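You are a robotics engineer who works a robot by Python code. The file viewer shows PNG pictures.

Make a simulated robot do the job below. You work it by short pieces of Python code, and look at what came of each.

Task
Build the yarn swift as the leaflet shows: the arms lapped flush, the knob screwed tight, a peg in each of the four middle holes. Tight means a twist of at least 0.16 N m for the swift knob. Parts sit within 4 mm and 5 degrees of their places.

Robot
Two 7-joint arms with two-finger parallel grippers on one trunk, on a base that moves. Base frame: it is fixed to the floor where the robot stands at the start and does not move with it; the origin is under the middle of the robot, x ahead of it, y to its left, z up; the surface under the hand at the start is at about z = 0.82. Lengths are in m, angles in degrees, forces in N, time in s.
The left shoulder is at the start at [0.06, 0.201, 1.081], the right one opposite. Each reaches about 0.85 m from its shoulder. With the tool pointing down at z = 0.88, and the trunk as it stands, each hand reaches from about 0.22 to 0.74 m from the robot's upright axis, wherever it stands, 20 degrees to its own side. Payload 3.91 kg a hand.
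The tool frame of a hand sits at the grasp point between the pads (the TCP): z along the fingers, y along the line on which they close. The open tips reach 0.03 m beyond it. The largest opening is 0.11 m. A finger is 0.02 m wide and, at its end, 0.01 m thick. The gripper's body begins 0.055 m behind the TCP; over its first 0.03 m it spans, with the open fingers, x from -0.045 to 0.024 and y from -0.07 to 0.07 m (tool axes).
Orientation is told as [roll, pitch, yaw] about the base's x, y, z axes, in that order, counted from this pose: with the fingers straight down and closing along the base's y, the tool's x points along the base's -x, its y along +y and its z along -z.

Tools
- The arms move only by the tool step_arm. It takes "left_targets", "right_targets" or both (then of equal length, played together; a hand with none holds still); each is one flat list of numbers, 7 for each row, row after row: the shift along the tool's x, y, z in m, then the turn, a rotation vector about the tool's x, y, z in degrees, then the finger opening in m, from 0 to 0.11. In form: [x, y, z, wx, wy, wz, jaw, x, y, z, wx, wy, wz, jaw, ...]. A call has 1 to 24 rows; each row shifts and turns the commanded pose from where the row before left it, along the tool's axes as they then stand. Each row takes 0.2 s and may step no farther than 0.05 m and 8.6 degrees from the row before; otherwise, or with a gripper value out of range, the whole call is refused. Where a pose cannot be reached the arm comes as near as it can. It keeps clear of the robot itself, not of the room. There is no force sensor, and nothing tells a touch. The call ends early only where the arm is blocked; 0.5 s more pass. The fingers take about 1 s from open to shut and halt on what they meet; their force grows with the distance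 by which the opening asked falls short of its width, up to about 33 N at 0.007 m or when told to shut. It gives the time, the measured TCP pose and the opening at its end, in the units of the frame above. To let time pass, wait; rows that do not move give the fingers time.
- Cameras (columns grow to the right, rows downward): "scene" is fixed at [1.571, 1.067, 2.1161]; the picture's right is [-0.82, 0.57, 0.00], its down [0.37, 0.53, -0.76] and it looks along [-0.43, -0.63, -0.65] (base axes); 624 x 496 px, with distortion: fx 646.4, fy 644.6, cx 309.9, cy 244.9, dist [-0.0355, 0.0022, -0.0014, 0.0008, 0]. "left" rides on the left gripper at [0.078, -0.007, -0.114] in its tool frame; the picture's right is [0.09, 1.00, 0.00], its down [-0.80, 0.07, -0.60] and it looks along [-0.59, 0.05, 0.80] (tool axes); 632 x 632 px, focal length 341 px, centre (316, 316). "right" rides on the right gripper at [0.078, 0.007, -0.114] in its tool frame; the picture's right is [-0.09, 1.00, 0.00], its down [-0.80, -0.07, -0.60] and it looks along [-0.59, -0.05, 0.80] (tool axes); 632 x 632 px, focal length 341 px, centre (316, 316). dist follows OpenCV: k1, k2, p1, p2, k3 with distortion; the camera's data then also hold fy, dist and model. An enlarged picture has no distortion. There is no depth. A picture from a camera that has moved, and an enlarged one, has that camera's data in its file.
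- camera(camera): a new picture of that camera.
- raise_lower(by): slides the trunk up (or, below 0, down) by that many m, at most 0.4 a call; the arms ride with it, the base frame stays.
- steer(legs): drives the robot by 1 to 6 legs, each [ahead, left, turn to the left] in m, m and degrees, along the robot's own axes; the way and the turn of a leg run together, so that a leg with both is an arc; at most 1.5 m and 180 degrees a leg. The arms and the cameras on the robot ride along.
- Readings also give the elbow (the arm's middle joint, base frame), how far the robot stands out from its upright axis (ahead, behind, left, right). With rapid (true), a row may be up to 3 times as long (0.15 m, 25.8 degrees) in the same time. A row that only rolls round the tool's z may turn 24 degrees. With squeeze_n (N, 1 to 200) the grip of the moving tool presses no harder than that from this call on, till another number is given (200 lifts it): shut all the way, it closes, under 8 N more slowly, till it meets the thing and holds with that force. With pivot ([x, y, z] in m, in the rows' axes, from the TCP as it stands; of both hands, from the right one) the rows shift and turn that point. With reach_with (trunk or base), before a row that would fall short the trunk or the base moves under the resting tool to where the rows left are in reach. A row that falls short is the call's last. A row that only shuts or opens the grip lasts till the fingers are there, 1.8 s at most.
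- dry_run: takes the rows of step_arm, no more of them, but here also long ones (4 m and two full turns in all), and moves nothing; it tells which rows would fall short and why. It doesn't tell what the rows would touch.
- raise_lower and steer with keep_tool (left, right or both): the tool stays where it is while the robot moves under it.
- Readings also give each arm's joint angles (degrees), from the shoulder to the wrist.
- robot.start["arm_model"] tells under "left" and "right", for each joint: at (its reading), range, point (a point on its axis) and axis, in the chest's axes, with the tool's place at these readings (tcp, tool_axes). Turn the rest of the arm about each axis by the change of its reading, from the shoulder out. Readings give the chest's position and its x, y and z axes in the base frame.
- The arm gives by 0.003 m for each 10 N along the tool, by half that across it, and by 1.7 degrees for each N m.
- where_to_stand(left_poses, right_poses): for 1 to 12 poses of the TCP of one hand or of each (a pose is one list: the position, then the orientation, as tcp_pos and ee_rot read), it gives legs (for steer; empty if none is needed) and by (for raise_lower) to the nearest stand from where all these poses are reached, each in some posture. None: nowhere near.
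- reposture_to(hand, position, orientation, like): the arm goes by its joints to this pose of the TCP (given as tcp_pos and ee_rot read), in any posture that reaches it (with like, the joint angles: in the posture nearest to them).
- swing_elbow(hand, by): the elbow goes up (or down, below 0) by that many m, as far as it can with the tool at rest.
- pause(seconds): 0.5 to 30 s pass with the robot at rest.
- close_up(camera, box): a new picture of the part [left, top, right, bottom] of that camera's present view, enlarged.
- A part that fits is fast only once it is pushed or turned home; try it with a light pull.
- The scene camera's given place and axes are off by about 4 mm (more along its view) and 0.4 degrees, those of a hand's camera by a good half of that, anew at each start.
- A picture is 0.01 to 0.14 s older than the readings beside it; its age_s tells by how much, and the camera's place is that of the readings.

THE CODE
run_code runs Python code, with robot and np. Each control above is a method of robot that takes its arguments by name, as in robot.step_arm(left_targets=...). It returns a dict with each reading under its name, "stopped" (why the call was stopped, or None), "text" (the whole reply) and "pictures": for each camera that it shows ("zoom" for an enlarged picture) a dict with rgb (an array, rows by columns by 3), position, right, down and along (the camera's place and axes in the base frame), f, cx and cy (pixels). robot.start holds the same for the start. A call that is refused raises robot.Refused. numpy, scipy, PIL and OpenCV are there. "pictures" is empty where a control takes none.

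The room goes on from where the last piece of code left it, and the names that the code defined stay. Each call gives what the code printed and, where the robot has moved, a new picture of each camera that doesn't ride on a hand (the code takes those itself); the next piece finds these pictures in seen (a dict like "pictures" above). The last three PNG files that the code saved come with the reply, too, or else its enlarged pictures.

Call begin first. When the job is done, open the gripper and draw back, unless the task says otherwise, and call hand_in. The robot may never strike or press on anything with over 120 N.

Request:
begin()

```text
The code runs in /workdir/runs/start0.
time: 0.0
left_tcp_pos: [0.378, -0.0069, 1.1604]
left_ee_rot: [0.0, 0.1, 0.0]
left_opening: 0.11
left_joint angles: [-43.9, 24.3, -1.6, 86.6, -14.1, 83.1, 45.8]
left_elbow: [0.1586, 0.2179, 1.4041]
right_tcp_pos: [0.2989, -0.4182, 1.1017]
right_ee_rot: [0.1, 0.2, 0.0]
right_opening: 0.1099
right_joint angles: [28.3, -6.6, 0.4, 105.8, -18.5, 72.1, -23.5]
right_elbow: [0.0254, -0.2997, 1.4025]
trunk travel left (down, up): [-0.525, 0.065]
robot x, y, heading: [0.0013, 0.0025, -0.3]
stands out: [0.43, 0.287, 0.298, 0.488]
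chest position: [0.0006, -0.0008, 1.0806]
chest axes: [[1.0, 0.0, -0.0011], [0.0, 1.0, 0.0008], [0.0011, -0.0008, 1.0]]
at 0 s; pictures: scene
```

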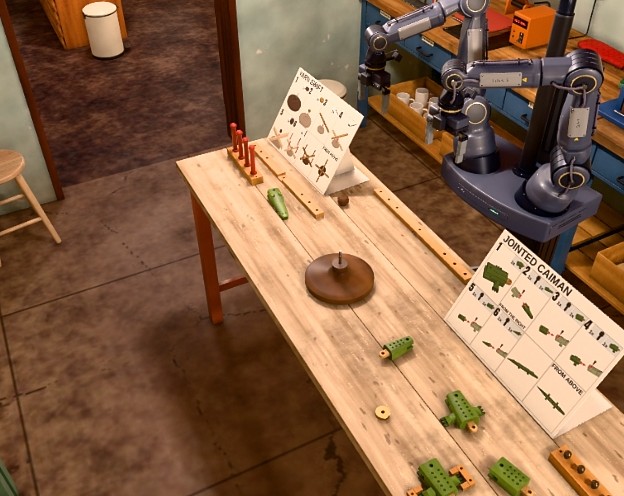

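```python
from PIL import Image
import time
def save(p,name):
    Image.fromarray(np.asarray(p['rgb']).astype(np.uint8)).save(name)
r=robot.close_up(camera='scene',box=[260,60,380,200]); save(r['pictures']['zoom'],'a.png')
r=robot.close_up(camera='scene',box=[200,100,380,250]); save(r['pictures']['zoom'],'b.png')
r=robot.close_up(camera='scene',box=[280,160,500,330]); save(r['pictures']['zoom'],'c.png')
print(r['text']); print({k:v for k,v in r['pictures']['zoom'].items() if k!='rgb'})
print(robot.start.keys()); print(robot.start['arm_model'])
```

```text
2.83 times; it has an f, cx and cy of its own
{'position': array([1.571 , 1.067 , 2.1161]), 'right': array([-0.8232,  0.5677,  0.    ]), 'down': array([ 0.3679,  0.5335, -0.7616]), 'along': array([-0.4324, -0.627 , -0.648 ]), 'f': 1828.1, 'cx': 84.6, 'cy': 247.5, 'age_s': 0.125}
dict_keys(['stopped', 'text', 'time', 'left_tcp_pos', 'left_ee_rot', 'left_opening', 'left_joint angles', 'left_elbow', 'right_tcp_pos', 'right_ee_rot', 'right_opening', 'right_joint angles', 'right_elbow', 'trunk travel left (down, up)', 'robot x, y, heading', 'stands out', 'chest position', 'chest axes', 'pictures', 'arm_model'])
{'left': {'at': [-43.88, 24.28, -1.57, 86.6, -14.14, 83.14, 45.8], 'range': [[-129.0, 129.0], [-84.0, 118.0], [-147.0, 147.0], [2.0, 152.0], [-164.0, 164.0], [-115.0, 115.0], [-172.0, 172.0]], 'point': [[0.059, 0.147, -0.151], [0.0588, 0.2023, 0.0001], [0.0888, 0.2069, 0.0969], [0.1586, 0.2177, 0.3227], [0.2278, 0.1467, 0.3109], [0.3746, -0.0044, 0.2859], [0.3747, -0.0044, 0.2159]], 'axis': [[-0.001, 0.3437, 0.9391], [0.6934, 0.6769, -0.247], [-0.2953, -0.0456, -0.9543], [0.6752, 0.6968, -0.2423], [-0.6923, 0.7119, 0.118], [0.7169, 0.6972, 0.0003], [-0.0012, 0.0009, 1.0]], 'slides': [False, False, False, False, False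, False, False], 'tcp': [0.3749, -0.0045, 0.0808], 'tool_axes': [[-1.0, 0.0, -0.0012], [0.0, 1.0, -0.0009], [0.0012, -0.0009, -1.0]]}, 'right': {'at': [28.27, -6.61, 0.41, 105.78, -18.51, 72.07, -23.47], 'range': [[-129.0, 129.0], [-84.0, 118.0], [-147.0, 147.0], [2.0, 152.0], [-164.0, 164.0], [-115.0, 115.0], [-172.0, 172.0]], 'point': [[0.059, -0.1454, -0.1508], [0.0588, -0.2005, 0.0005], [0.0484, -0.2298, 0.097], [0.0242, -0.298, 0.3222], [0.1113, -0.3359, 0.2916], [0.2966, -0.4163, 0.2266], [0.2966, -0.4164, 0.1566]], 'axis': [[0.001, 0.3421, -0.9397], [0.4733, 0.8276, 0.3018], [-0.1025, -0.2886, 0.952], [0.467, 0.831, 0.3022], [0.8731, -0.3792, -0.3066], [0.3984, 0.9172, 0.0], [0.0012, -0.0006, -1.0]], 'slides': [False, False, False, False, False, False, False], 'tcp': [0.2968, -0.4165, 0.0216], 'tool_axes': [[-1.0, 0.0001, -0.0012], [0.0001, 1.0, -0.0006], [0.0012, -0.0006, -1.0]]}}
at 0 s; pictures: a.png, b.png, c.png
```

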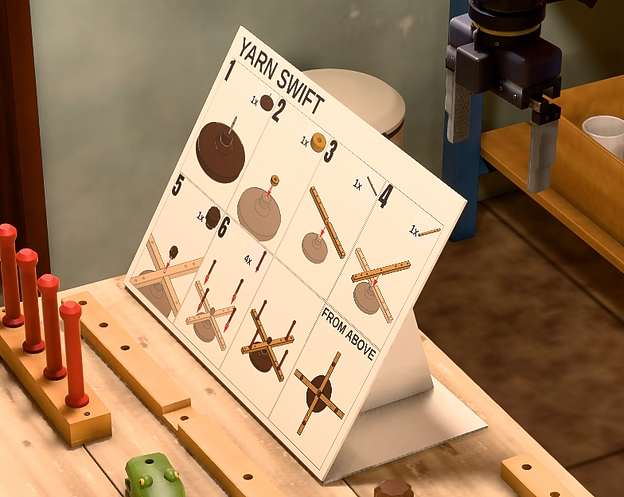

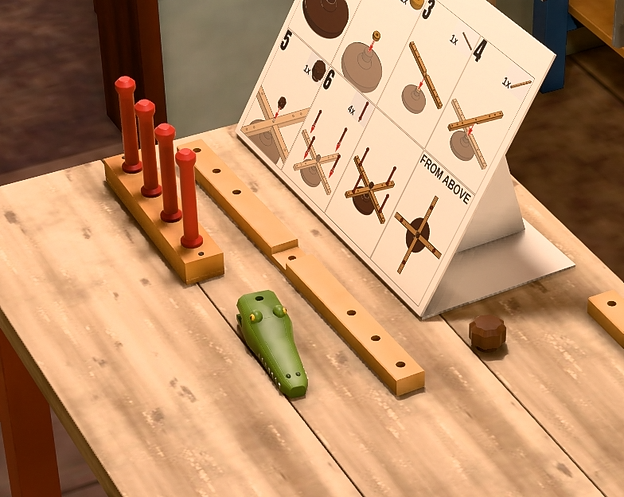

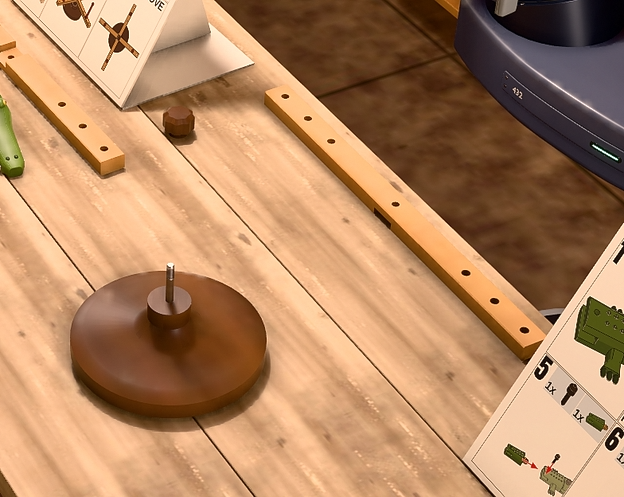

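```python
r=robot.close_up(camera='scene',box=[275,65,335,145]); save(r['pictures']['zoom'],'a.png')
r=robot.close_up(camera='scene',box=[300,90,370,165]); save(r['pictures']['zoom'],'b.png')
r=robot.close_up(camera='scene',box=[262,112,342,197]); save(r['pictures']['zoom'],'c.png')
```

```text
at 0 s; pictures: a.png, b.png, c.png
```

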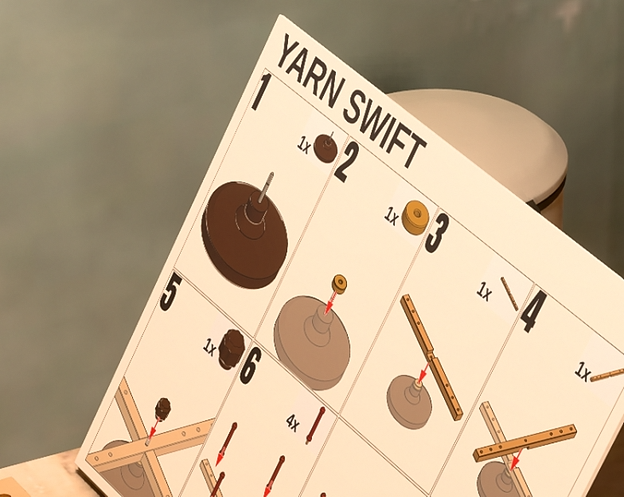

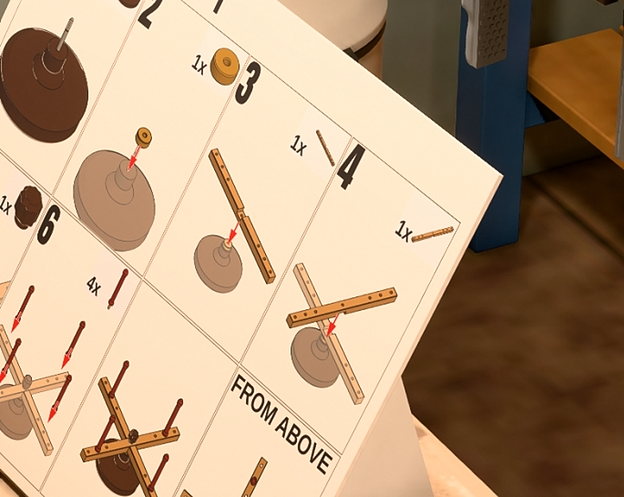

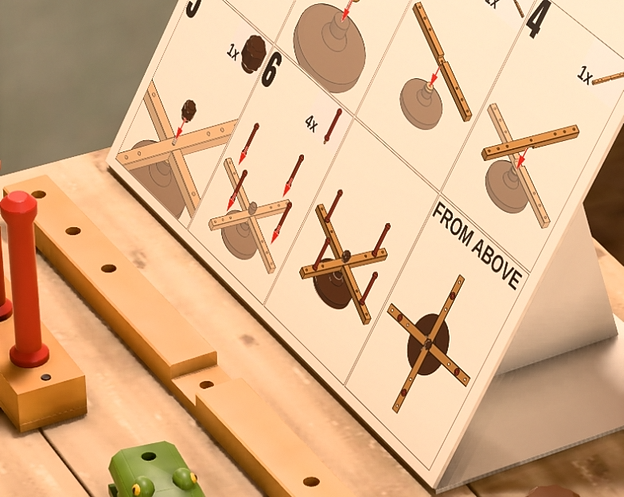

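```python
r=robot.camera(camera='left'); save(r['pictures']['left'],'a.png');print({k:v for k,v in r['pictures']['left'].items() if k!='rgb'})
r=robot.camera(camera='right'); save(r['pictures']['right'],'b.png');print({k:v for k,v in r['pictures']['right'].items() if k!='rgb'})
r=robot.close_up(camera='scene',box=[340,330,500,490]); save(r['pictures']['zoom'],'c.png')
```

```text
{'position': array([ 0.299 , -0.0126,  1.2752]), 'right': array([-8.750e-02,  9.961e-01,  6.000e-04]), 'down': array([0.802 , 0.0702, 0.5931]), 'along': array([ 0.5909,  0.0524, -0.8051]), 'f': 341.0, 'cx': 316.0, 'cy': 316.0, 'age_s': 0.027}
{'position': array([ 0.2208, -0.4118,  1.2149]), 'right': array([0.0887, 0.996 , 0.0011]), 'down': array([ 0.8022, -0.0721,  0.5927]), 'along': array([ 0.5905, -0.0517, -0.8054]), 'f': 341.0, 'cx': 316.0, 'cy': 316.0, 'age_s': 0.039}
at 0 s; pictures: a.png, b.png, c.png
```

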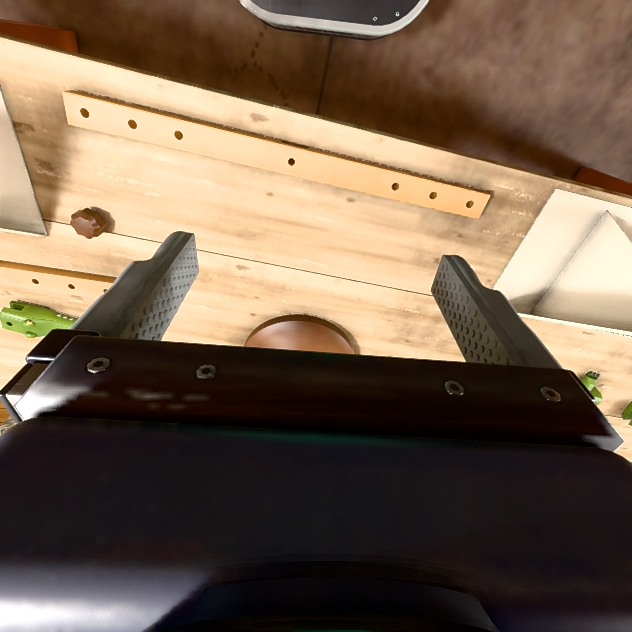

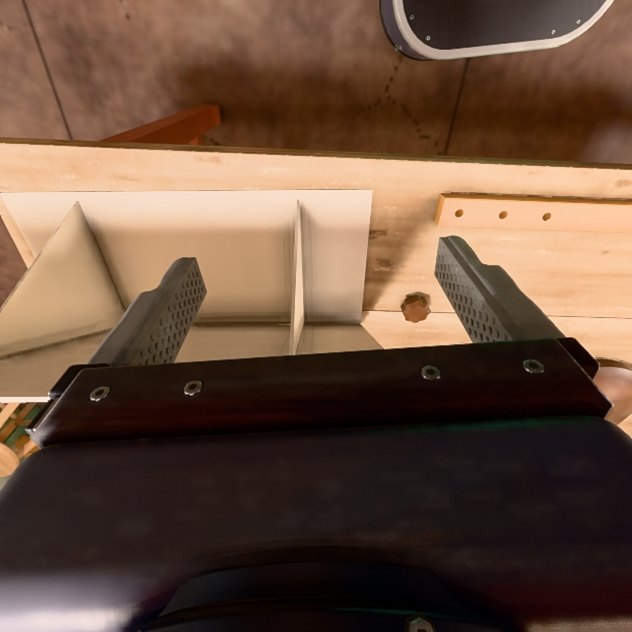

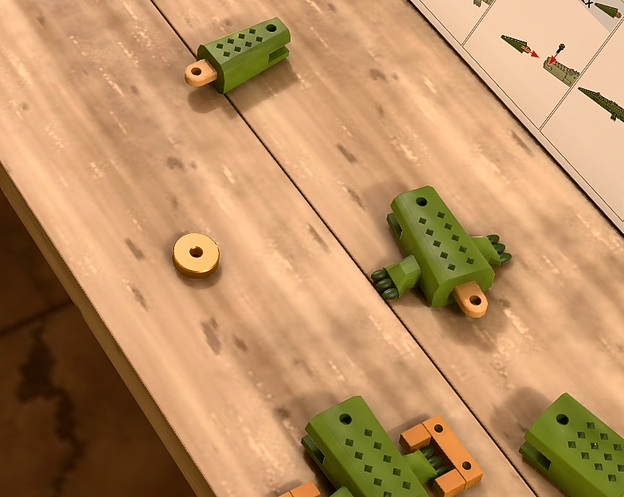

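```python
import cv2
from scipy.spatial.transform import Rotation as Rot
np.set_printoptions(precision=4,suppress=True,linewidth=160)
def ray(p,u,v):
    if 'dist' in p and p['dist'] is not None:
        K=np.array([[p['f'],0,p['cx']],[0,p.get('fy',p['f']),p['cy']],[0,0,1]])
        x,y=cv2.undistortPoints(np.array([[[u,v]]],float),K,np.array(p['dist'],float)).ravel()
    else:
        x=(u-p['cx'])/p['f']; y=(v-p['cy'])/p['f']
    d=np.array(p['along'])+x*np.array(p['right'])+y*np.array(p['down'])
    return np.array(p['position']),d/np.linalg.norm(d)
def onz(p,u,v,z):
    o,d=ray(p,u,v); return o+d*(z-o[2])/d[2]
def proj(p,X):
    d=np.array(X)-p['position']; z=d@p['along']
    return np.array([p['cx']+p['f']*(d@p['right'])/z,p['cy']+p['f']*(d@p['down'])/z])
def tri(obs):
    A=np.zeros((3,3));b=np.zeros(3); rs=[]
    for p,u,v in obs:
        o,d=ray(p,u,v); M=np.eye(3)-np.outer(d,d); A+=M; b+=M@o; rs.append((o,M))
    X=np.linalg.solve(A,b)
    return X,[round(float(np.linalg.norm(M@(X-o))),4) for o,M in rs]
S=robot.start['pictures']['scene']
print({k:v for k,v in S.items() if k!='rgb'})
for n,(u,v,z) in dict(base=(339,277,.84),post=(340,263,.87),tip=(340,253,.90),washer=(382,411,.83),knob=(343,200,.84),armB1=(379,190,.835),armBc=(420,230,.835),armB2=(465,273,.835),armA1=(256,148,.835),armAc=(283,177,.83),armA2=(318,211,.835),peg1=(236,149,.85),peg4=(253,173,.85),peg4top=(252,147,.95),head=(277,203,.84),leaf1=(267,138,.82),leaf2=(324,195,.82),leaf3=(368,179,.82),leaftop1=(300,67,1.05),leaftop2=(364,116,1.05),tc=(177,161,.82),tc2=(390,495,.82),cai1=(444,320,.82),cai2=(553,438,.82),caitop=(504,230,1.05),c3=(398,347,.84),c4=(462,408,.84)).items():
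    print(n,onz(S,u,v,z))
L0=robot.camera(camera='left')['pictures']['left'];R0=robot.camera(camera='right')['pictures']['right']
print('knob',tri([(L0,88,222),(R0,416,307),(S,343,198)]))
print('holeB1',tri([(L0,84,113),(R0,459,213)]))
print('holeB3',tri([(L0,178,135),(R0,547,216)]))
for u,v in [(84,113),(132,124),(178,135),(291,161),(395,186),(433,195),(470,204)]: print(onz(L0,u,v,.835))
```

```text
{'position': array([1.571 , 1.067 , 2.1161]), 'right': array([-0.8232,  0.5677,  0.    ]), 'down': array([ 0.3679,  0.5335, -0.7616]), 'along': array([-0.4324, -0.627 , -0.648 ]), 'f': 646.4, 'cx': 309.9, 'cy': 244.9, 'fy': 644.6, 'dist': array([-0.0355,  0.0022, -0.0014,  0.0008,  0.    ]), 'model': 'radial', 'age_s': 0.125}
base [ 0.7317 -0.0025  0.84  ]
post [ 0.7139 -0.0231  0.87  ]
tip [ 0.709  -0.0313  0.9   ]
washer [0.9176 0.4194 0.83  ]
knob [ 0.4982 -0.2952  0.84  ]
armB1 [ 0.3589 -0.2769  0.835 ]
armBc [ 0.3899 -0.0356  0.835 ]
armB2 [0.4162 0.1885 0.835 ]
armA1 [ 0.5647 -0.7452  0.835 ]
armAc [ 0.5814 -0.5341  0.83  ]
armA2 [ 0.5973 -0.2984  0.835 ]
peg1 [ 0.6404 -0.7599  0.85  ]
peg4 [ 0.6694 -0.5893  0.85  ]
peg4top [ 0.6629 -0.5958  0.95  ]
head [ 0.6874 -0.4054  0.84  ]
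leaf1 [ 0.4808 -0.8046  0.82  ]
leaf2 [ 0.5174 -0.3762  0.82  ]
leaf3 [ 0.3343 -0.3663  0.82  ]
leaftop1 [ 0.3004 -0.8416  1.05  ]
leaftop2 [ 0.3342 -0.4091  1.05  ]
tc [ 0.8371 -0.8546  0.82  ]
tc2 [1.0349 0.5905 0.82  ]
cai1 [0.5852 0.2814 0.82  ]
cai2 [0.6366 0.6975 0.82  ]
caitop [0.4064 0.2749 1.05  ]
c3 [0.7638 0.2956 0.84  ]
c4 [0.7624 0.5255 0.84  ]
knob (array([ 0.4926, -0.3005,  0.8399]), [0.003, 0.0006, 0.0026])
holeB1 (array([ 0.3657, -0.2639,  0.8401]), [0.0018, 0.0018])
holeB3 (array([ 0.3787, -0.1642,  0.839 ]), [0.0016, 0.0016])
[ 0.3647 -0.2661  0.835 ]
[ 0.3711 -0.2153  0.835 ]
[ 0.3778 -0.1651  0.835 ]
[ 0.3943 -0.0341  0.835 ]
[0.4121 0.0969 0.835 ]
[0.4188 0.1475 0.835 ]
[0.4258 0.1984 0.835 ]
at 0 s; pictures: none, as the robot has not moved
```

```python
for n,kw in dict(washer=dict(left_poses=[[0.918,0.419,0.85,0,0,0]]),
  washer_t=dict(left_poses=[[0.918,0.419,0.85,0,-30,0]]),
  spL=dict(left_poses=[[0.73,0,0.90,0,0,0],[0.73,0,1.0,0,0,0]]),
  spR=dict(right_poses=[[0.73,0,0.90,0,0,0],[0.73,0,1.0,0,0,0]]),
  armA=dict(right_poses=[[0.585,-0.5,0.84,0,0,90],[0.585,-0.5,1.0,0,0,90]]),
  armA2=dict(right_poses=[[0.585,-0.5,0.84,0,0,-90],[0.585,-0.5,1.0,0,0,-90]]),
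  peg=dict(right_poses=[[0.64,-0.76,0.93,0,0,0],[0.64,-0.76,1.0,0,0,0]])).items():
    try: print(n,robot.where_to_stand(**kw)['text'])
    except Exception as e: print(n,e)
r=robot.close_up(camera='scene',box=[400,0,624,260]); save(r['pictures']['zoom'],'a.png')
for z in (0.2,0.3,0.9,0.95): print(z,onz(L0,340,38,z),onz(R0,470,58,z))
print(tri([(L0,374,18),(R0,553,32)]),tri([(L0,397,14),(R0,579,21)]))
print('edge',onz(L0,0,38,.82),onz(L0,600,186,.82),onz(R0,0,143,.82),onz(R0,630,167,.82))
```

```text
washer legs: [[0.375, 0.3, 0.0], [0.0, 0.0, -15.0]]
by: -0.3
washer_t legs: [[0.3, 0.15, 0.0]]
by: -0.3
spL legs: [[0.075, -0.075, 0.0], [0.0, 0.0, -30.0]]
by: 0.0
spR legs: [[0.15, 0.15, 0.0]]
by: 0.0
armA legs: [[0.075, -0.075, 0.0]]
by: 0.0
armA2 legs: [[0.075, -0.075, 0.0]]
by: 0.0
peg legs: [[0.075, -0.45, 0.0]]
by: 0.0
0.2 [0.2414 0.0419 0.2   ] [ 0.2399 -0.0453  0.2   ]
0.3 [0.2467 0.0368 0.3   ] [ 0.238  -0.0814  0.3   ]
0.9 [0.2789 0.0064 0.9   ] [ 0.2267 -0.2981  0.9   ]
0.95 [0.2816 0.0039 0.95  ] [ 0.2258 -0.3161  0.95  ]
(array([0.2055, 0.1114, 0.2471]), [0.0035, 0.0035]) (array([0.1927, 0.1627, 0.2442]), [0.0023, 0.0023])
edge [ 0.3054 -0.3402  0.82  ] [0.3928 0.3651 0.82  ] [ 0.2569 -0.7464  0.82  ] [ 0.3403 -0.0787  0.82  ]
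at 0 s; pictures: scene, a.png
```

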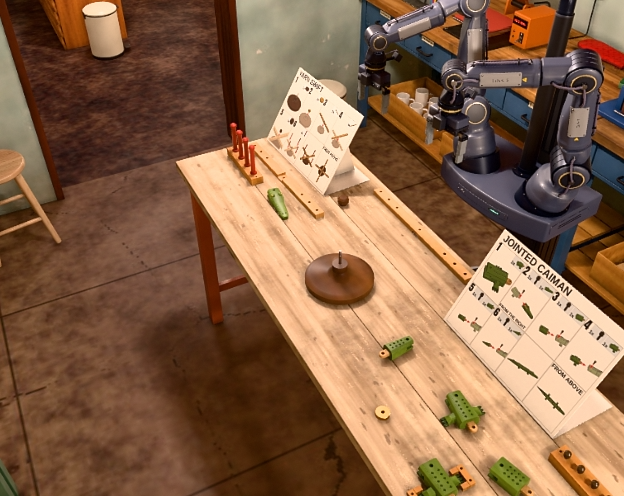

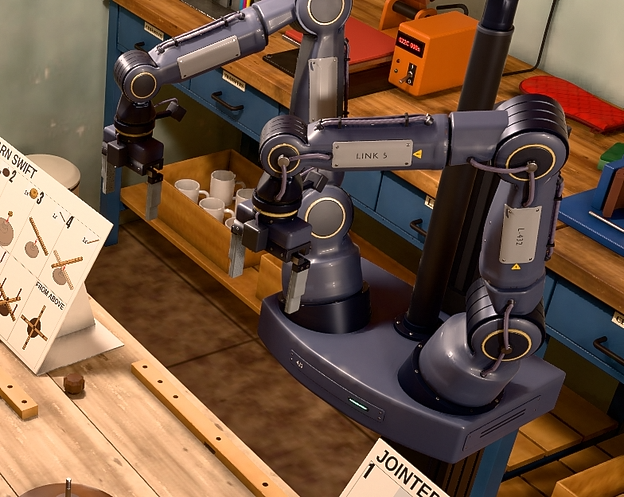

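```python
R0m=np.diag([-1.,1,-1])
def rpy2R(e): return Rot.from_euler('xyz',e,degrees=True).as_matrix()@R0m
def R2rpy(R): return Rot.from_matrix(R@R0m).as_euler('xyz',degrees=True)
ST=dict(robot.start)
def upd(r):
    for k,v in r.items():
        if k not in('pictures','text','stopped'): ST[k]=v
    if r.get('stopped'): print('STOPPED:',r['stopped'])
    return r
JAW={'left':0.11,'right':0.11}
def pose(h): return np.array(ST[h+'_tcp_pos'],float),rpy2R(ST[h+'_ee_rot'])
def rows_between(p0,R0,p1,R1,jaw,dl=0.04,da=7.0,n=None):
    rv=Rot.from_matrix(R0.T@R1).as_rotvec()
    if n is None: n=max(1,int(np.ceil(np.linalg.norm(p1-p0)/dl)),int(np.ceil(np.degrees(np.linalg.norm(rv))/da)))
    out=[];R=R0.copy();dR=Rot.from_rotvec(rv/n).as_matrix()
    for i in range(n):
        out.append(list(R.T@((p1-p0)/n))+list(np.degrees(rv/n))+[jaw]); R=R@dR
    return out
def send(h,rows,**kw):
    r=None
    for i in range(0,len(rows),24):
        r=upd(robot.step_arm(**{h+'_targets':[float(x) for row in rows[i:i+24] for x in row]},**kw))
        if r.get('stopped'): print(r['text']); break
    return r
def state(h):
    print(h,np.array(ST[h+'_tcp_pos']),np.array(ST[h+'_ee_rot']),'open',ST[h+'_opening'],'q',ST[h+'_joint angles'],'elbow',ST[h+'_elbow'],'t',ST['time'])
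def goto(h,p,R=None,jaw=None,dl=0.04,da=7.0,quiet=False,**kw):
    p0,Rc=pose(h)
    if R is None: R=Rc
    elif np.shape(R)==(3,): R=rpy2R(R)
    if jaw is not None: JAW[h]=jaw
    r=send(h,rows_between(p0,Rc,np.array(p,float),R,JAW[h],dl,da),**kw)
    if not quiet: state(h)
    return r
def dry(h,p,R):
    p0,Rc=pose(h)
    if np.shape(R)==(3,): R=rpy2R(R)
    rows=rows_between(p0,Rc,np.array(p,float),R,JAW[h],0.05,8.5)
    if len(rows)>24: rows=rows_between(p0,Rc,np.array(p,float),R,JAW[h],n=24)
    return robot.dry_run(**{h+'_targets':[float(x) for row in rows for x in row]})['text']
def cam(h,name=None):
    r=robot.camera(camera=h); p=r['pictures'][h]
    if h!='scene': p['tcp']=pose(h); p['hand']=h
    if name: save(p,name)
    return p
def zoom(h,box,name=None):
    p=robot.close_up(camera=h,box=[int(round(b)) for b in box])['pictures']['zoom']
    if h!='scene': p['tcp']=pose(h); p['hand']=h
    if name: save(p,name)
    return p
print(dry('left',[0.60,0.05,1.08],[0,-10,0]))
r=goto('left',[0.60,0.05,1.08],[0,-10,0]); print(r['text']); print(r.keys(), r['pictures'].keys())
L1=cam('left','a.png'); print({k:v for k,v in L1.items() if k!='rgb'})
p,R=pose('left'); print(R.T@(L1['position']-p), R.T@L1['right'],R.T@L1['down'],R.T@L1['along'])
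```

```text
every row is in reach
left [0.5991 0.0516 1.0827] [  0.  -10.1  -0.1] open 0.11 q [-25.9, 46.6, -6.1, 60.6, -18.8, 71.5, 25.7] elbow [0.2814, 0.18, 1.3372] t 2.6
time: 2.6
left_tcp_pos: [0.5991, 0.0516, 1.0827]
left_ee_rot: [0.0, -10.1, -0.1]
left_opening: 0.11
left_joint angles: [-25.9, 46.6, -6.1, 60.6, -18.8, 71.5, 25.7]
left_elbow: [0.2814, 0.18, 1.3372]
right_tcp_pos: [0.2987, -0.4183, 1.1019]
right_ee_rot: [0.1, 0.2, 0.0]
right_opening: 0.1099
right_joint angles: [28.3, -6.7, 0.4, 105.8, -18.5, 72.2, -23.6]
right_elbow: [0.025, -0.3001, 1.402]
left joints allow a turn about the tool's z of: [210.0, -180.0]
trunk travel left (down, up): [-0.525, 0.065]
robot x, y, heading: [0.0013, 0.0025, -0.3]
stands out: [0.633, 0.287, 0.294, 0.489]
chest position: [0.0011, -0.0008, 1.0806]
chest axes: [[1.0, 0.0, -0.0016], [0.0, 1.0, 0.0008], [0.0016, -0.0008, 1.0]]
dict_keys(['stopped', 'text', 'time', 'left_tcp_pos', 'left_ee_rot', 'left_opening', 'left_joint angles', 'left_elbow', 'right_tcp_pos', 'right_ee_rot', 'right_opening', 'right_joint angles', 'right_elbow', "left joints allow a turn about the tool's z of", 'trunk travel left (down, up)', 'robot x, y, heading', 'stands out', 'chest position', 'chest axes', 'pictures']) dict_keys([])
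{'position': array([0.5014, 0.0453, 1.1796]), 'right': array([-0.0865,  0.9961, -0.0146]), 'down': array([0.6846, 0.07  , 0.7255]), 'along': array([ 0.7238,  0.0528, -0.688 ]), 'f': 341.0, 'cx': 316.0, 'cy': 316.0, 'age_s': 0.044, 'tcp': (array([0.5991, 0.0516, 1.0827]), array([[-0.9845,  0.0017,  0.1754],
       [ 0.0017,  1.    , -0.0003],
       [-0.1754,  0.    , -0.9845]])), 'hand': 'left'}
[ 0.0792 -0.0065 -0.1125] [ 0.0894  0.9959 -0.0011] [-0.8011  0.0712 -0.5942] [-0.5918  0.0541  0.8043]
at 3 s; pictures: scene, a.png
```

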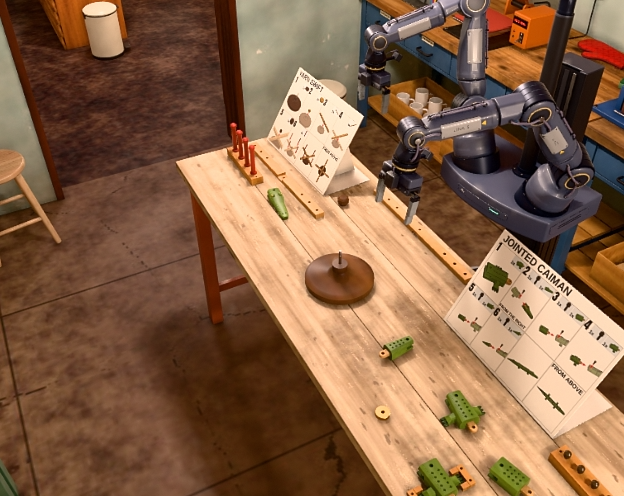

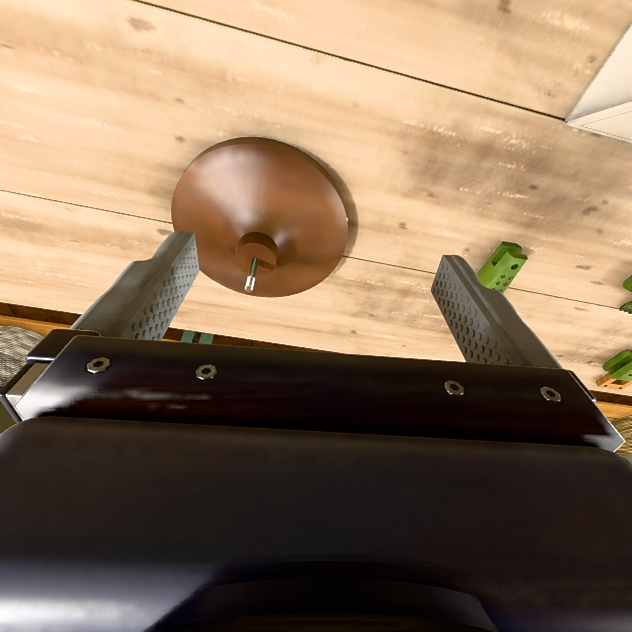

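```python
Z1=zoom('left',[200,205,310,315],'a.png'); print({k:v for k,v in Z1.items() if k not in('rgb','tcp')})
Z2=zoom('scene',[298,232,382,315],'b.png')
Z3=zoom('scene',[340,370,424,453],'c.png')
r=robot.camera(camera='left'); print(r['text'], r.keys())
```

```text
{'position': array([0.5014, 0.0453, 1.1796]), 'right': array([-0.0865,  0.9961, -0.0146]), 'down': array([0.6846, 0.07  , 0.7255]), 'along': array([ 0.7238,  0.0528, -0.688 ]), 'f': 1959.5, 'cx': 666.5, 'cy': 637.7, 'age_s': 0.044, 'hand': 'left'}
taken dict_keys(['stopped', 'text', 'taken', 'pictures'])
at 3 s; pictures: a.png, b.png, c.png
```

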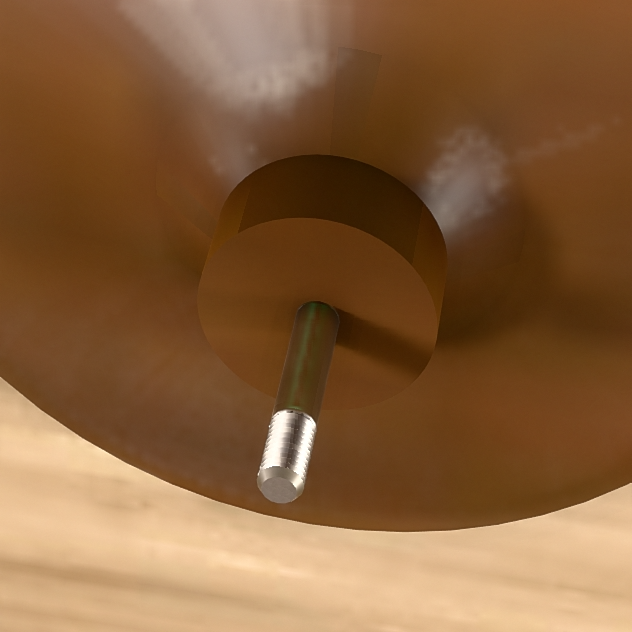

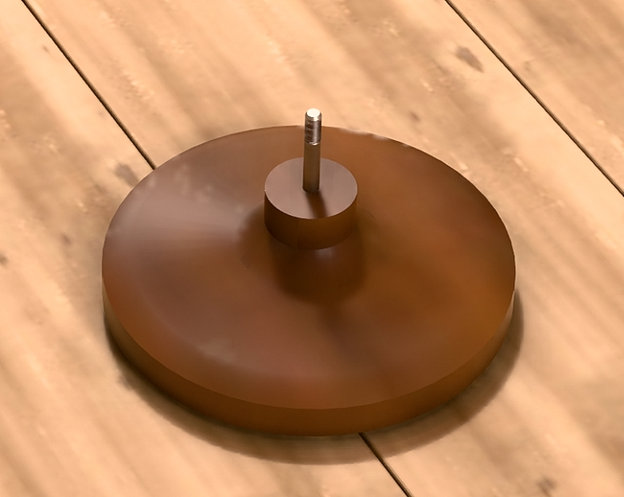

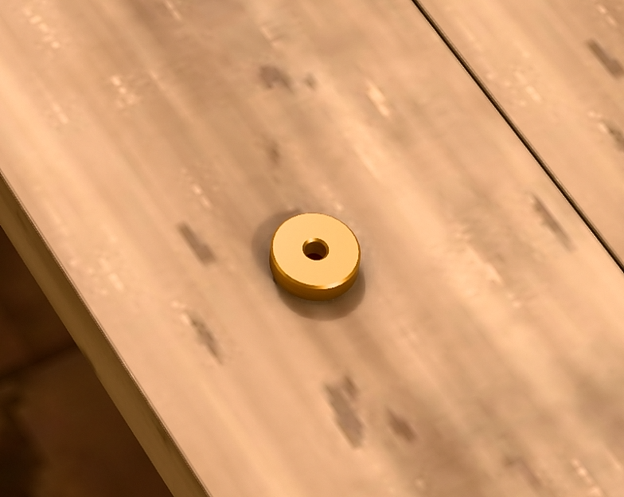

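```python
print(dry('left',[0.36,0.08,1.14],[0,30,0]))
goto('left',[0.36,0.08,1.14],[0,30,0]); L2=cam('left','a.png')
S2=zoom('scene',[430,120,624,275],'b.png')
p,R=pose('left'); print(R.T@(L2['position']-p), R.T@L2['right'],R.T@L2['down'],R.T@L2['along'])
```

```text
every row is in reach
left [0.3601 0.0772 1.1387] [-0.1 30.1 -0.2] open 0.11 q [-27.4, 27.9, -1.9, 84.6, -2.2, 102.8, 30.9] elbow [0.2036, 0.2379, 1.3866] t 4.5
[ 0.0781 -0.0056 -0.1135] [0.0889 0.996  0.0023] [-0.7999  0.0728 -0.5957] [-0.5935  0.0511  0.8032]
at 4 s; pictures: scene, a.png, b.png
```

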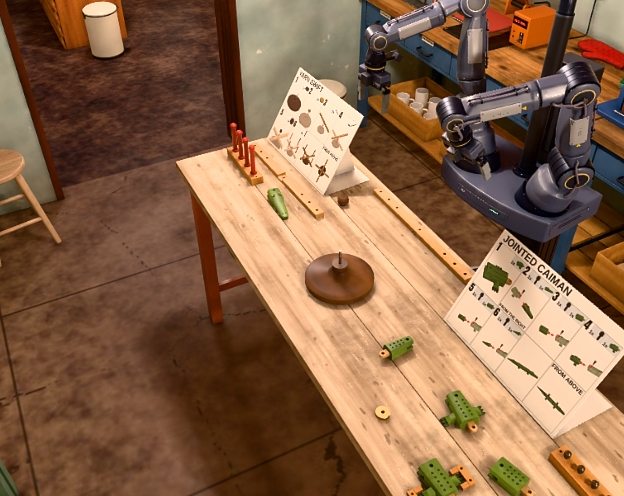

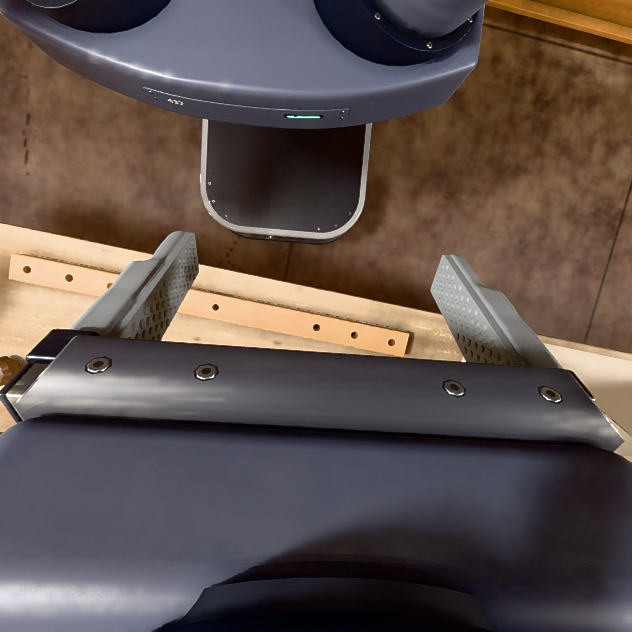

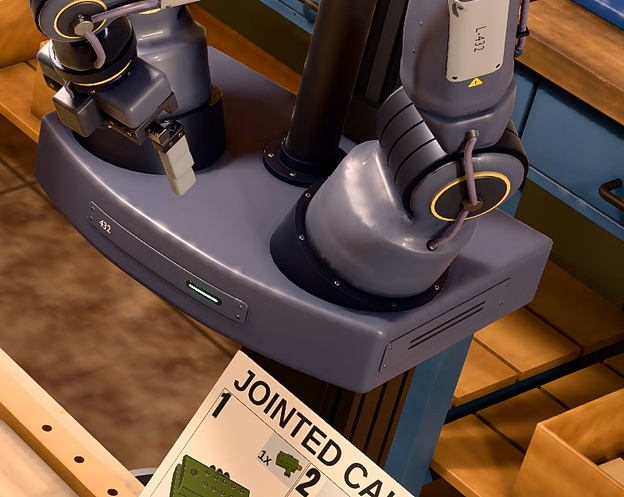

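```python
print('led',tri([(L2,304,117),(S2,204,293)]))
print('432',tri([(L2,175,102),(S2,105,227)]))
print('corner top',tri([(L2,476,63),(S2,383,328)]))
print('corner bot',tri([(L2,446,103),(S2,362,394)]))
# leaflets: top corners lie on planes v=const
U=np.array([0.9924,-0.1231,0]);V=np.array([0.1231,0.9924,0])
def uvz(X): return np.array([X@U,X@V,X[2]])
def xyz(u,v,z): return u*U+v*V+np.array([0,0,z])
def onv(p,a,b,v):
    o,d=ray(p,a,b); return o+d*(v-o@V)/(d@V)
for n,(a,b),(c,d) in [('cai L',(444,320),(504,230)),('swift R',(324,195),(364,116)),('swift L',(267,138),(300,67))]:
    B=onz(S,a,b,.82); print(n,uvz(B),uvz(onv(S,c,d,B@V)))
print('cai corner',uvz(onz(L1,566,121,.82)))
print('tip',tri([(Z1,281,487),(Z2,313,112)]),'foot',tri([(Z1,317,312),(Z2,311,187)]))
AM=robot.start['arm_model']
def fk(h,q,chest=None):
    m=AM[h]; R=np.eye(3); t=np.zeros(3); pts=[]
    for i in range(7):
        a=np.array(m['axis'][i]); a/=np.linalg.norm(a); P=np.array(m['point'][i]); pts.append(R@P+t)
        Ri=Rot.from_rotvec(a*np.radians(q[i]-m['at'][i])).as_matrix()
        t=t+R@(P-Ri@P); R=R@Ri
    p=R@np.array(m['tcp'])+t; Rt=R@np.array(m['tool_axes']).T
    cp,cR=chest if chest is not None else (np.array(ST['chest position']),np.array(ST['chest axes']).T)
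    return cR@p+cp,cR@Rt,np.array(pts)@cR.T+cp
p,R,pts=fk('left',ST['left_joint angles']); print(p,R2rpy(R),pts)
```

```text
led (array([0.1733, 0.0623, 0.8761]), [0.001, 0.001])
432 (array([ 0.1692, -0.079 ,  0.8722]), [0.0014, 0.0014])
corner top (array([0.124 , 0.2302, 0.9181]), [0.0019, 0.0019])
corner bot (array([0.126 , 0.232 , 0.8402]), [0.0001, 0.0001])
cai L [0.5462 0.3513 0.82  ] [0.4019 0.3513 1.0827]
swift R [ 0.5598 -0.3097  0.82  ] [ 0.4177 -0.3097  1.0864]
swift L [ 0.5762 -0.7393  0.82  ] [ 0.4312 -0.7393  1.0807]
cai corner [0.5486 0.3555 0.82  ]
tip (array([ 0.7285, -0.0046,  0.9361]), [0.0012, 0.0012]) foot (array([ 0.7278, -0.0048,  0.8887]), [0.0009, 0.0009])
[0.3583 0.0786 1.1388] [-0.2128 29.902  -0.196 ] [[0.0595 0.1465 0.9296]
 [0.0595 0.2017 1.0808]
 [0.1017 0.2119 1.1724]
 [0.1999 0.2358 1.3863]
 [0.2834 0.1857 1.364 ]
 [0.4605 0.0789 1.3167]
 [0.4256 0.0788 1.256 ]]
at 4 s; pictures: none, as the robot has not moved
```

```python
goto('left',[0.36,0.12,1.16],[0,0,0])
goto('right',[0.33,-0.27,1.16],[0,0,0])
r=upd(robot.raise_lower(by=0.055))
def drive_to(u,v,hd=-7.07,**kw):
    x,y,h=ST['robot x, y, heading']; T=xyz(u,v,0); d=Rot.from_euler('z',-h,degrees=True).apply(T-np.array([x,y,0]))
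    legs=[[float(d[0]),float(d[1]),0.0]]
    if abs(hd-h)>0.7: legs.append([0.0,0.0,float(hd-h)])
    r=upd(robot.steer(legs=legs,**kw)); x,y,h=ST['robot x, y, heading']; print('robot',uvz(np.array([x,y,0])),h); return r
r=drive_to(0.135,0.10); print(r['text'])
```

```text
left [0.3568 0.1223 1.162 ] [-0.1 -0.2  0. ] open 0.11 q [-31.6, 7.5, -1.7, 99.9, -17.2, 82.9, 33.5] elbow [0.0966, 0.2935, 1.4016] t 5.9
right [ 0.3324 -0.2716  1.1591] [-0.2 -0.2  0. ] open 0.1099 q [15.0, -6.7, 19.7, 104.7, -18.1, 83.4, 6.9] elbow [0.0215, -0.3061, 1.3964] t 8.0
robot [0.1325 0.0954 0.    ] -6.5
time: 11.3
left_tcp_pos: [0.5147, 0.1618, 1.2158]
left_ee_rot: [-0.1, -0.1, -6.6]
left_opening: 0.11
left_joint angles: [-31.8, 7.6, -1.9, 99.7, -17.1, 83.1, 33.5]
left_elbow: [0.2721, 0.3641, 1.4596]
right_tcp_pos: [0.4427, -0.2266, 1.2141]
right_ee_rot: [-0.2, -0.2, -6.7]
right_opening: 0.1099
right_joint angles: [15.1, -6.8, 19.9, 104.6, -18.0, 83.5, 6.9]
right_elbow: [0.133, -0.2244, 1.4561]
trunk travel left (down, up): [-0.579, 0.011]
robot x, y, heading: [0.1432, 0.0784, -6.5]
stands out: [0.409, 0.287, 0.366, 0.37]
chest position: [0.145, 0.082, 1.1355]
chest axes: [[0.9932, -0.1168, -0.0009], [0.1168, 0.9932, 0.0001], [0.0009, -0.0002, 1.0]]
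at 11 s; pictures: scene
```

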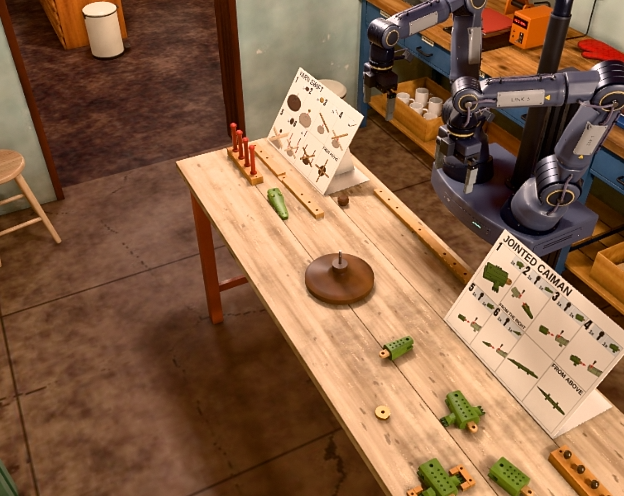

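```python
CAMP={'left':np.array([0.078,-0.007,-0.114]),'right':np.array([0.078,0.007,-0.114])}
def lookpose(h,T,dist,e,ang=24,side=0):
    R=rpy2R(e) if np.shape(e)==(3,) else e
    d=np.array([-np.sin(np.radians(ang)),np.sin(np.radians(side)),np.cos(np.radians(ang))]); d/=np.linalg.norm(d)
    return np.array(T)-R@(CAMP[h]+dist*d),R
def zoom_at(h,X,half=53,name=None,full=None):
    f=full or cam(h); u,v=proj(f,X); u=np.clip(u,half,632-half); v=np.clip(v,half,632-half)
    return zoom(h,[u-half,v-half,u+half,v+half],name)
def tiltR(yaw,tilt):  # tilt>0 : camera looks more straight down
    return rpy2R([0,tilt,yaw])
TIP=np.array([0.7285,-0.0046,0.936])
views=[]
plan=[(0,0,0.24,0),(-40,0,0.24,-10),(-80,0,0.24,10),(-120,15,0.24,0),(-80,25,0.26,0),(-10,25,0.24,10),(40,0,0.24,-10),(80,10,0.26,0),(20,-15,0.26,0)]
for yaw,t,d,s in plan:
    p,R=lookpose('left',TIP,d,tiltR(yaw,t),24,s)
    txt=dry('left',p,R); print(yaw,t,p,uvz(p),txt[:80])
```

```text
0 0 [0.7089 0.0024 1.0413] [0.7032 0.0896 1.0413] every row is in reach
-40 0 [0.7455 0.0439 1.038 ] [0.7344 0.1353 1.038 ] every row is in reach
-80 0 [0.6918 0.0074 1.038 ] [0.6856 0.0925 1.038 ] every row is in reach
-120 15 [ 0.7304 -0.0153  1.0427] [0.7267 0.0747 1.0427] every row is in reach
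-80 25 [ 0.7401 -0.03    1.0597] [0.7382 0.0613 1.0597] left hand would fall short: row 10 (row 10: joint 6 at its end (1 is at the shou
-10 25 [ 0.7488 -0.0428  1.0361] [0.7484 0.0497 1.0361] left hand would fall short: row 7, 8 (row 7: joint 6 at its end (1 is at the sho
40 0 [0.6837 0.0205 1.038 ] [0.676  0.1045 1.038 ] every row is in reach
80 10 [ 0.7206 -0.0092  1.0625] [0.7162 0.0796 1.0625] every row is in reach
20 -15 [ 0.6709 -0.0181  1.0481] [0.668  0.0646 1.0481] every row is in reach
at 11 s; pictures: scene
```

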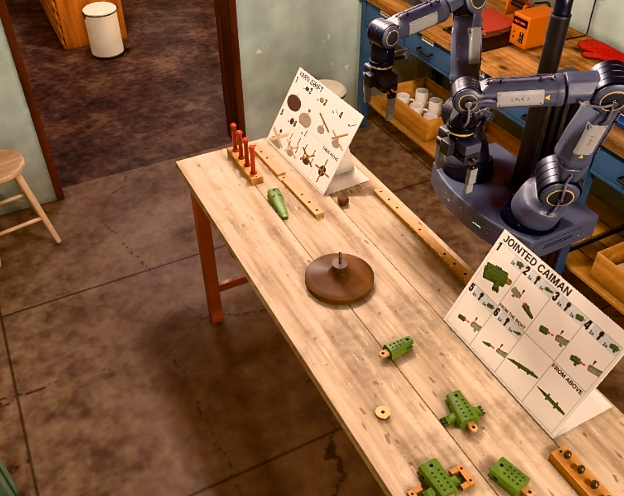

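```python
def sheet(ps,name,n=3,sz=316):
    ims=[cv2.resize(np.asarray(p['rgb'] if isinstance(p,dict) else p).astype(np.uint8),(sz,sz),interpolation=cv2.INTER_AREA) for p in ps]
    while len(ims)%n: ims.append(np.zeros_like(ims[0]))
    Image.fromarray(np.vstack([np.hstack(ims[i:i+n]) for i in range(0,len(ims),n)])).save(name)
plan=[(0,0,0.24,0),(-40,0,0.24,-10),(-80,0,0.24,10),(-120,15,0.24,0),(-60,8,0.30,0),(20,-15,0.26,0),(40,0,0.24,-10),(80,10,0.26,0),(120,20,0.25,0)]
for yaw,t,d,s in plan:
    p,R=lookpose('left',TIP,d,tiltR(yaw,t),24,s)
    txt=dry('left',p,R)
    if not txt.startswith('every'): print('skip',yaw,txt); continue
    goto('left',p,R); upd(robot.pause(seconds=0.5))
    f=cam('left'); z=zoom_at('left',TIP,full=f); views.append((f,z))
sheet([v[0] for v in views],'a.png'); sheet([v[1] for v in views],'b.png')
```

```text
left [ 0.7084 -0.0001  1.0395] [0.1 0.5 0.1] open 0.11 q [-27.2, 58.4, -3.7, 59.6, -15.6, 71.7, 38.0] elbow [0.4755, 0.1853, 1.345] t 13.4
left [0.7457 0.0435 1.0418] [  0.5  -0.2 -40. ] open 0.11 q [-18.7, 58.7, 3.3, 55.7, -22.9, 73.9, -4.8] elbow [0.4973, 0.2165, 1.333] t 15.5
left [0.6906 0.0085 1.0361] [  0.2   0.2 -80.6] open 0.11 q [-19.7, 55.5, 11.1, 66.8, -29.1, 70.3, -34.2] elbow [0.4847, 0.2222, 1.3457] t 17.5
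left [ 0.7305 -0.0153  1.0433] [  -0.4   15.  -120.2] open 0.11 q [-25.7, 66.7, 11.3, 48.6, -42.4, 82.8, -70.8] elbow [0.4939, 0.1626, 1.3072] t 19.9
left [0.7234 0.0193 1.1007] [  0.    7.8 -60.2] open 0.11 q [-23.7, 61.2, 6.4, 43.4, -26.4, 92.7, -22.2] elbow [0.4892, 0.1903, 1.3307] t 22.6
left [ 0.6719 -0.0191  1.0495] [ -0.1 -15.1  20.3] open 0.11 q [-41.6, 52.9, -13.3, 75.6, -22.9, 57.2, 71.1] elbow [0.4159, 0.1539, 1.3869] t 26.3
left [0.6843 0.0217 1.0369] [-0.1  0.1 39.7] open 0.11 q [-31.1, 53.1, -11.2, 70.7, -10.0, 65.2, 74.9] elbow [0.4517, 0.1883, 1.3716] t 28.0
left [ 0.7207 -0.0095  1.0633] [ 0.1  9.9 80.7] open 0.11 q [-30.3, 57.4, -15.5, 57.5, 4.0, 70.2, 107.1] elbow [0.4629, 0.1753, 1.3538] t 30.0
left [0.7129 0.0067 1.052 ] [  0.2  19.7 120.1] open 0.11 q [-34.2, 49.1, -22.1, 77.5, 12.4, 46.4, 137.6] elbow [0.432, 0.1896, 1.3911] t 32.1
at 33 s; pictures: scene, a.png, b.png
```

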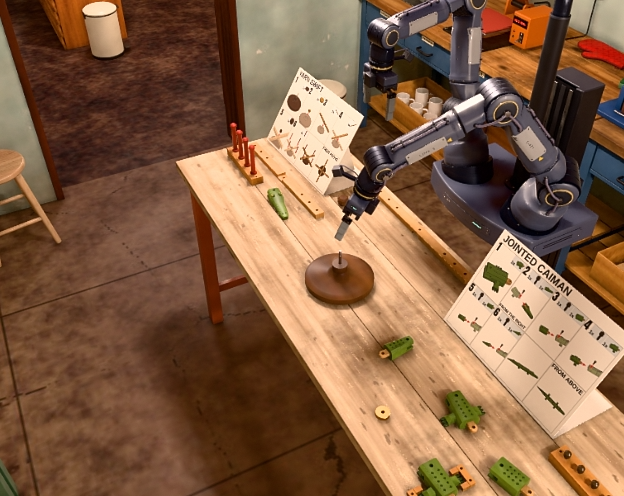

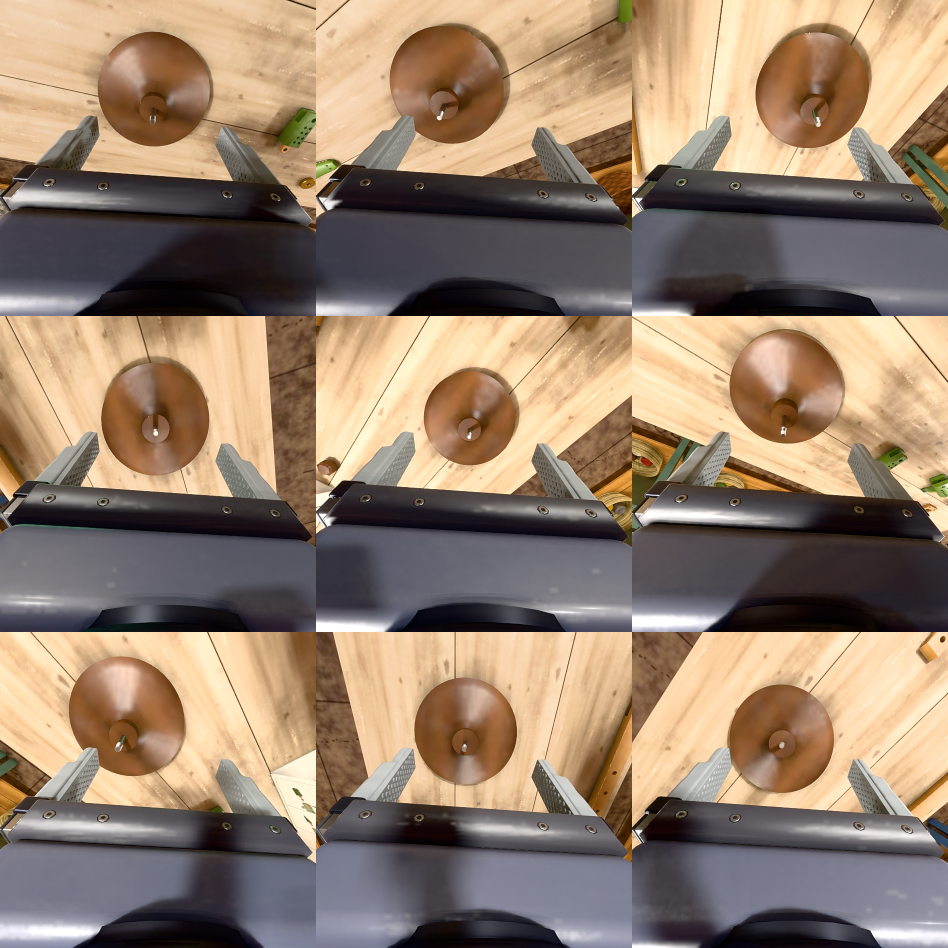

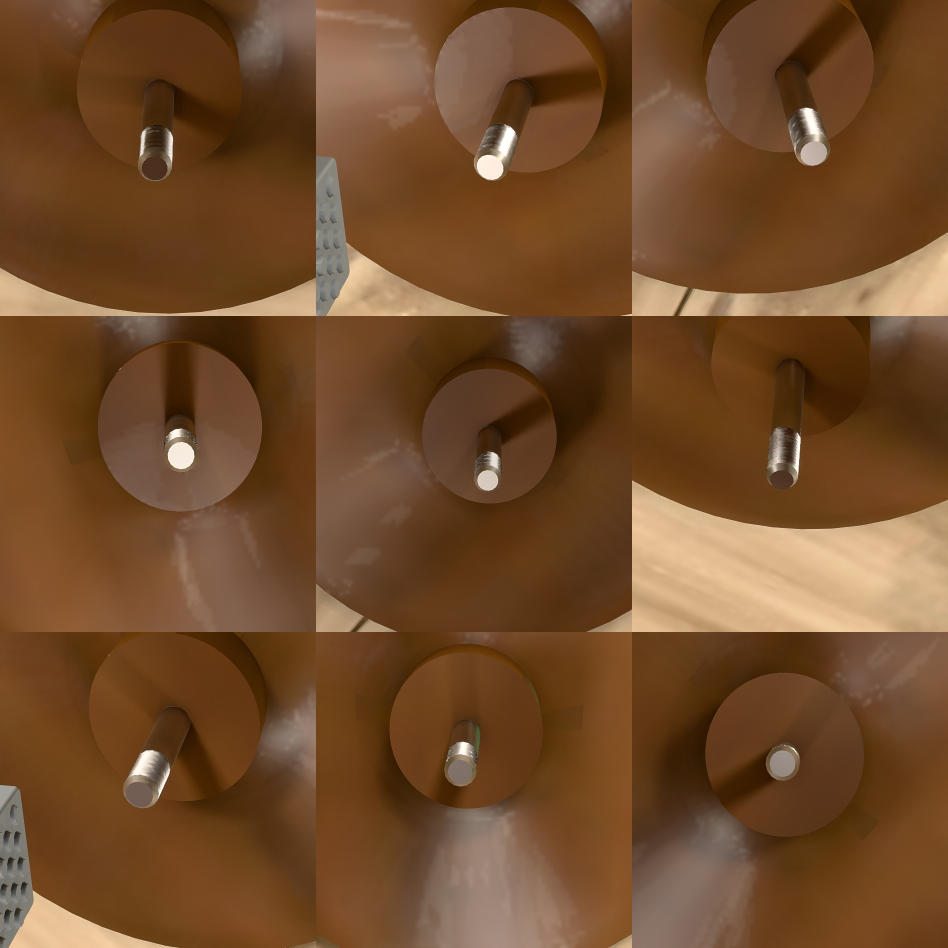

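```python
from scipy.optimize import least_squares
tips=[(308,336),(348,334),(360,306),(362,280),(343,328),(300,326),(278,324),(288,280),(301,262)]
print(tri([(v[1],*t) for v,t in zip(views,tips)]))
def camR(p):
    M=np.array([p['right'],p['down'],p['along']]).T; u,s,vt=np.linalg.svd(M); return u@vt
def corr(p,m):
    q=dict(p); R=camR(p); q['position']=np.array(p['position'])+R@m[:3]; R2=R@Rot.from_rotvec(m[3:6]).as_matrix()
    q['right'],q['down'],q['along']=R2.T; return q
for v in views:
    p,R=v[0]['tcp']; print(R.T@(v[0]['position']-p), np.degrees(Rot.from_matrix((R.T@camR(v[0]))@(views[0][0]['tcp'][1].T@camR(views[0][0])).T).as_rotvec()))
def res(x):
    o=[]
    for v,t in zip(views,tips): o+=list((proj(corr(v[1],x[:6]),x[6:9])-t)/2)
    o+=list(x[:3]/0.0025)+list(x[3:6]/np.radians(0.25))
    return np.array(o)
s=least_squares(res,np.r_[np.zeros(6),TIP],x_scale=0.001); print(s.x[:3],np.degrees(s.x[3:6]),s.x[6:],s.fun[:18].reshape(-1,2)*2)
```

```text
(array([ 0.7341, -0.0059,  0.9294]), [0.0005, 0.0003, 0.0014, 0.0018, 0.0008, 0.0017, 0.0009, 0.0027, 0.0027])
[ 0.0773 -0.0068 -0.1162] [0. 0. 0.]
[ 0.0781 -0.0057 -0.1129] [-0.0957 -0.0214  0.2578]
[ 0.0795 -0.0074 -0.1137] [-0.0538  0.0244  0.2857]
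[ 0.079  -0.0072 -0.1132] [-0.0992  0.0325  0.244 ]
[ 0.0766 -0.0066 -0.1128] [ 0.105  -0.0905  0.0648]
[ 0.0785 -0.0062 -0.1143] [ 0.1442 -0.1298  0.0976]
[ 0.0788 -0.0059 -0.1158] [ 0.0696 -0.0197  0.1805]
[ 0.0785 -0.0052 -0.1138] [-0.1316 -0.0227  0.191 ]
[ 0.0764 -0.0068 -0.1141] [0.0654 0.0306 0.1959]
[-0.0014  0.0036 -0.0009] [0.0625 0.0052 0.4884] [ 0.7334 -0.0059  0.9374] [[ 2.1458 -4.3488]
 [-7.073   2.5732]
 [-0.2999  4.2407]
 [ 3.0578  1.3904]
 [ 4.2588 -2.9971]
 [-0.2002 -0.3618]
 [ 7.0775 -3.5299]
 [-5.0715  5.4258]
 [-3.731  -2.4427]]
at 33 s; pictures: none, as the robot has not moved
```

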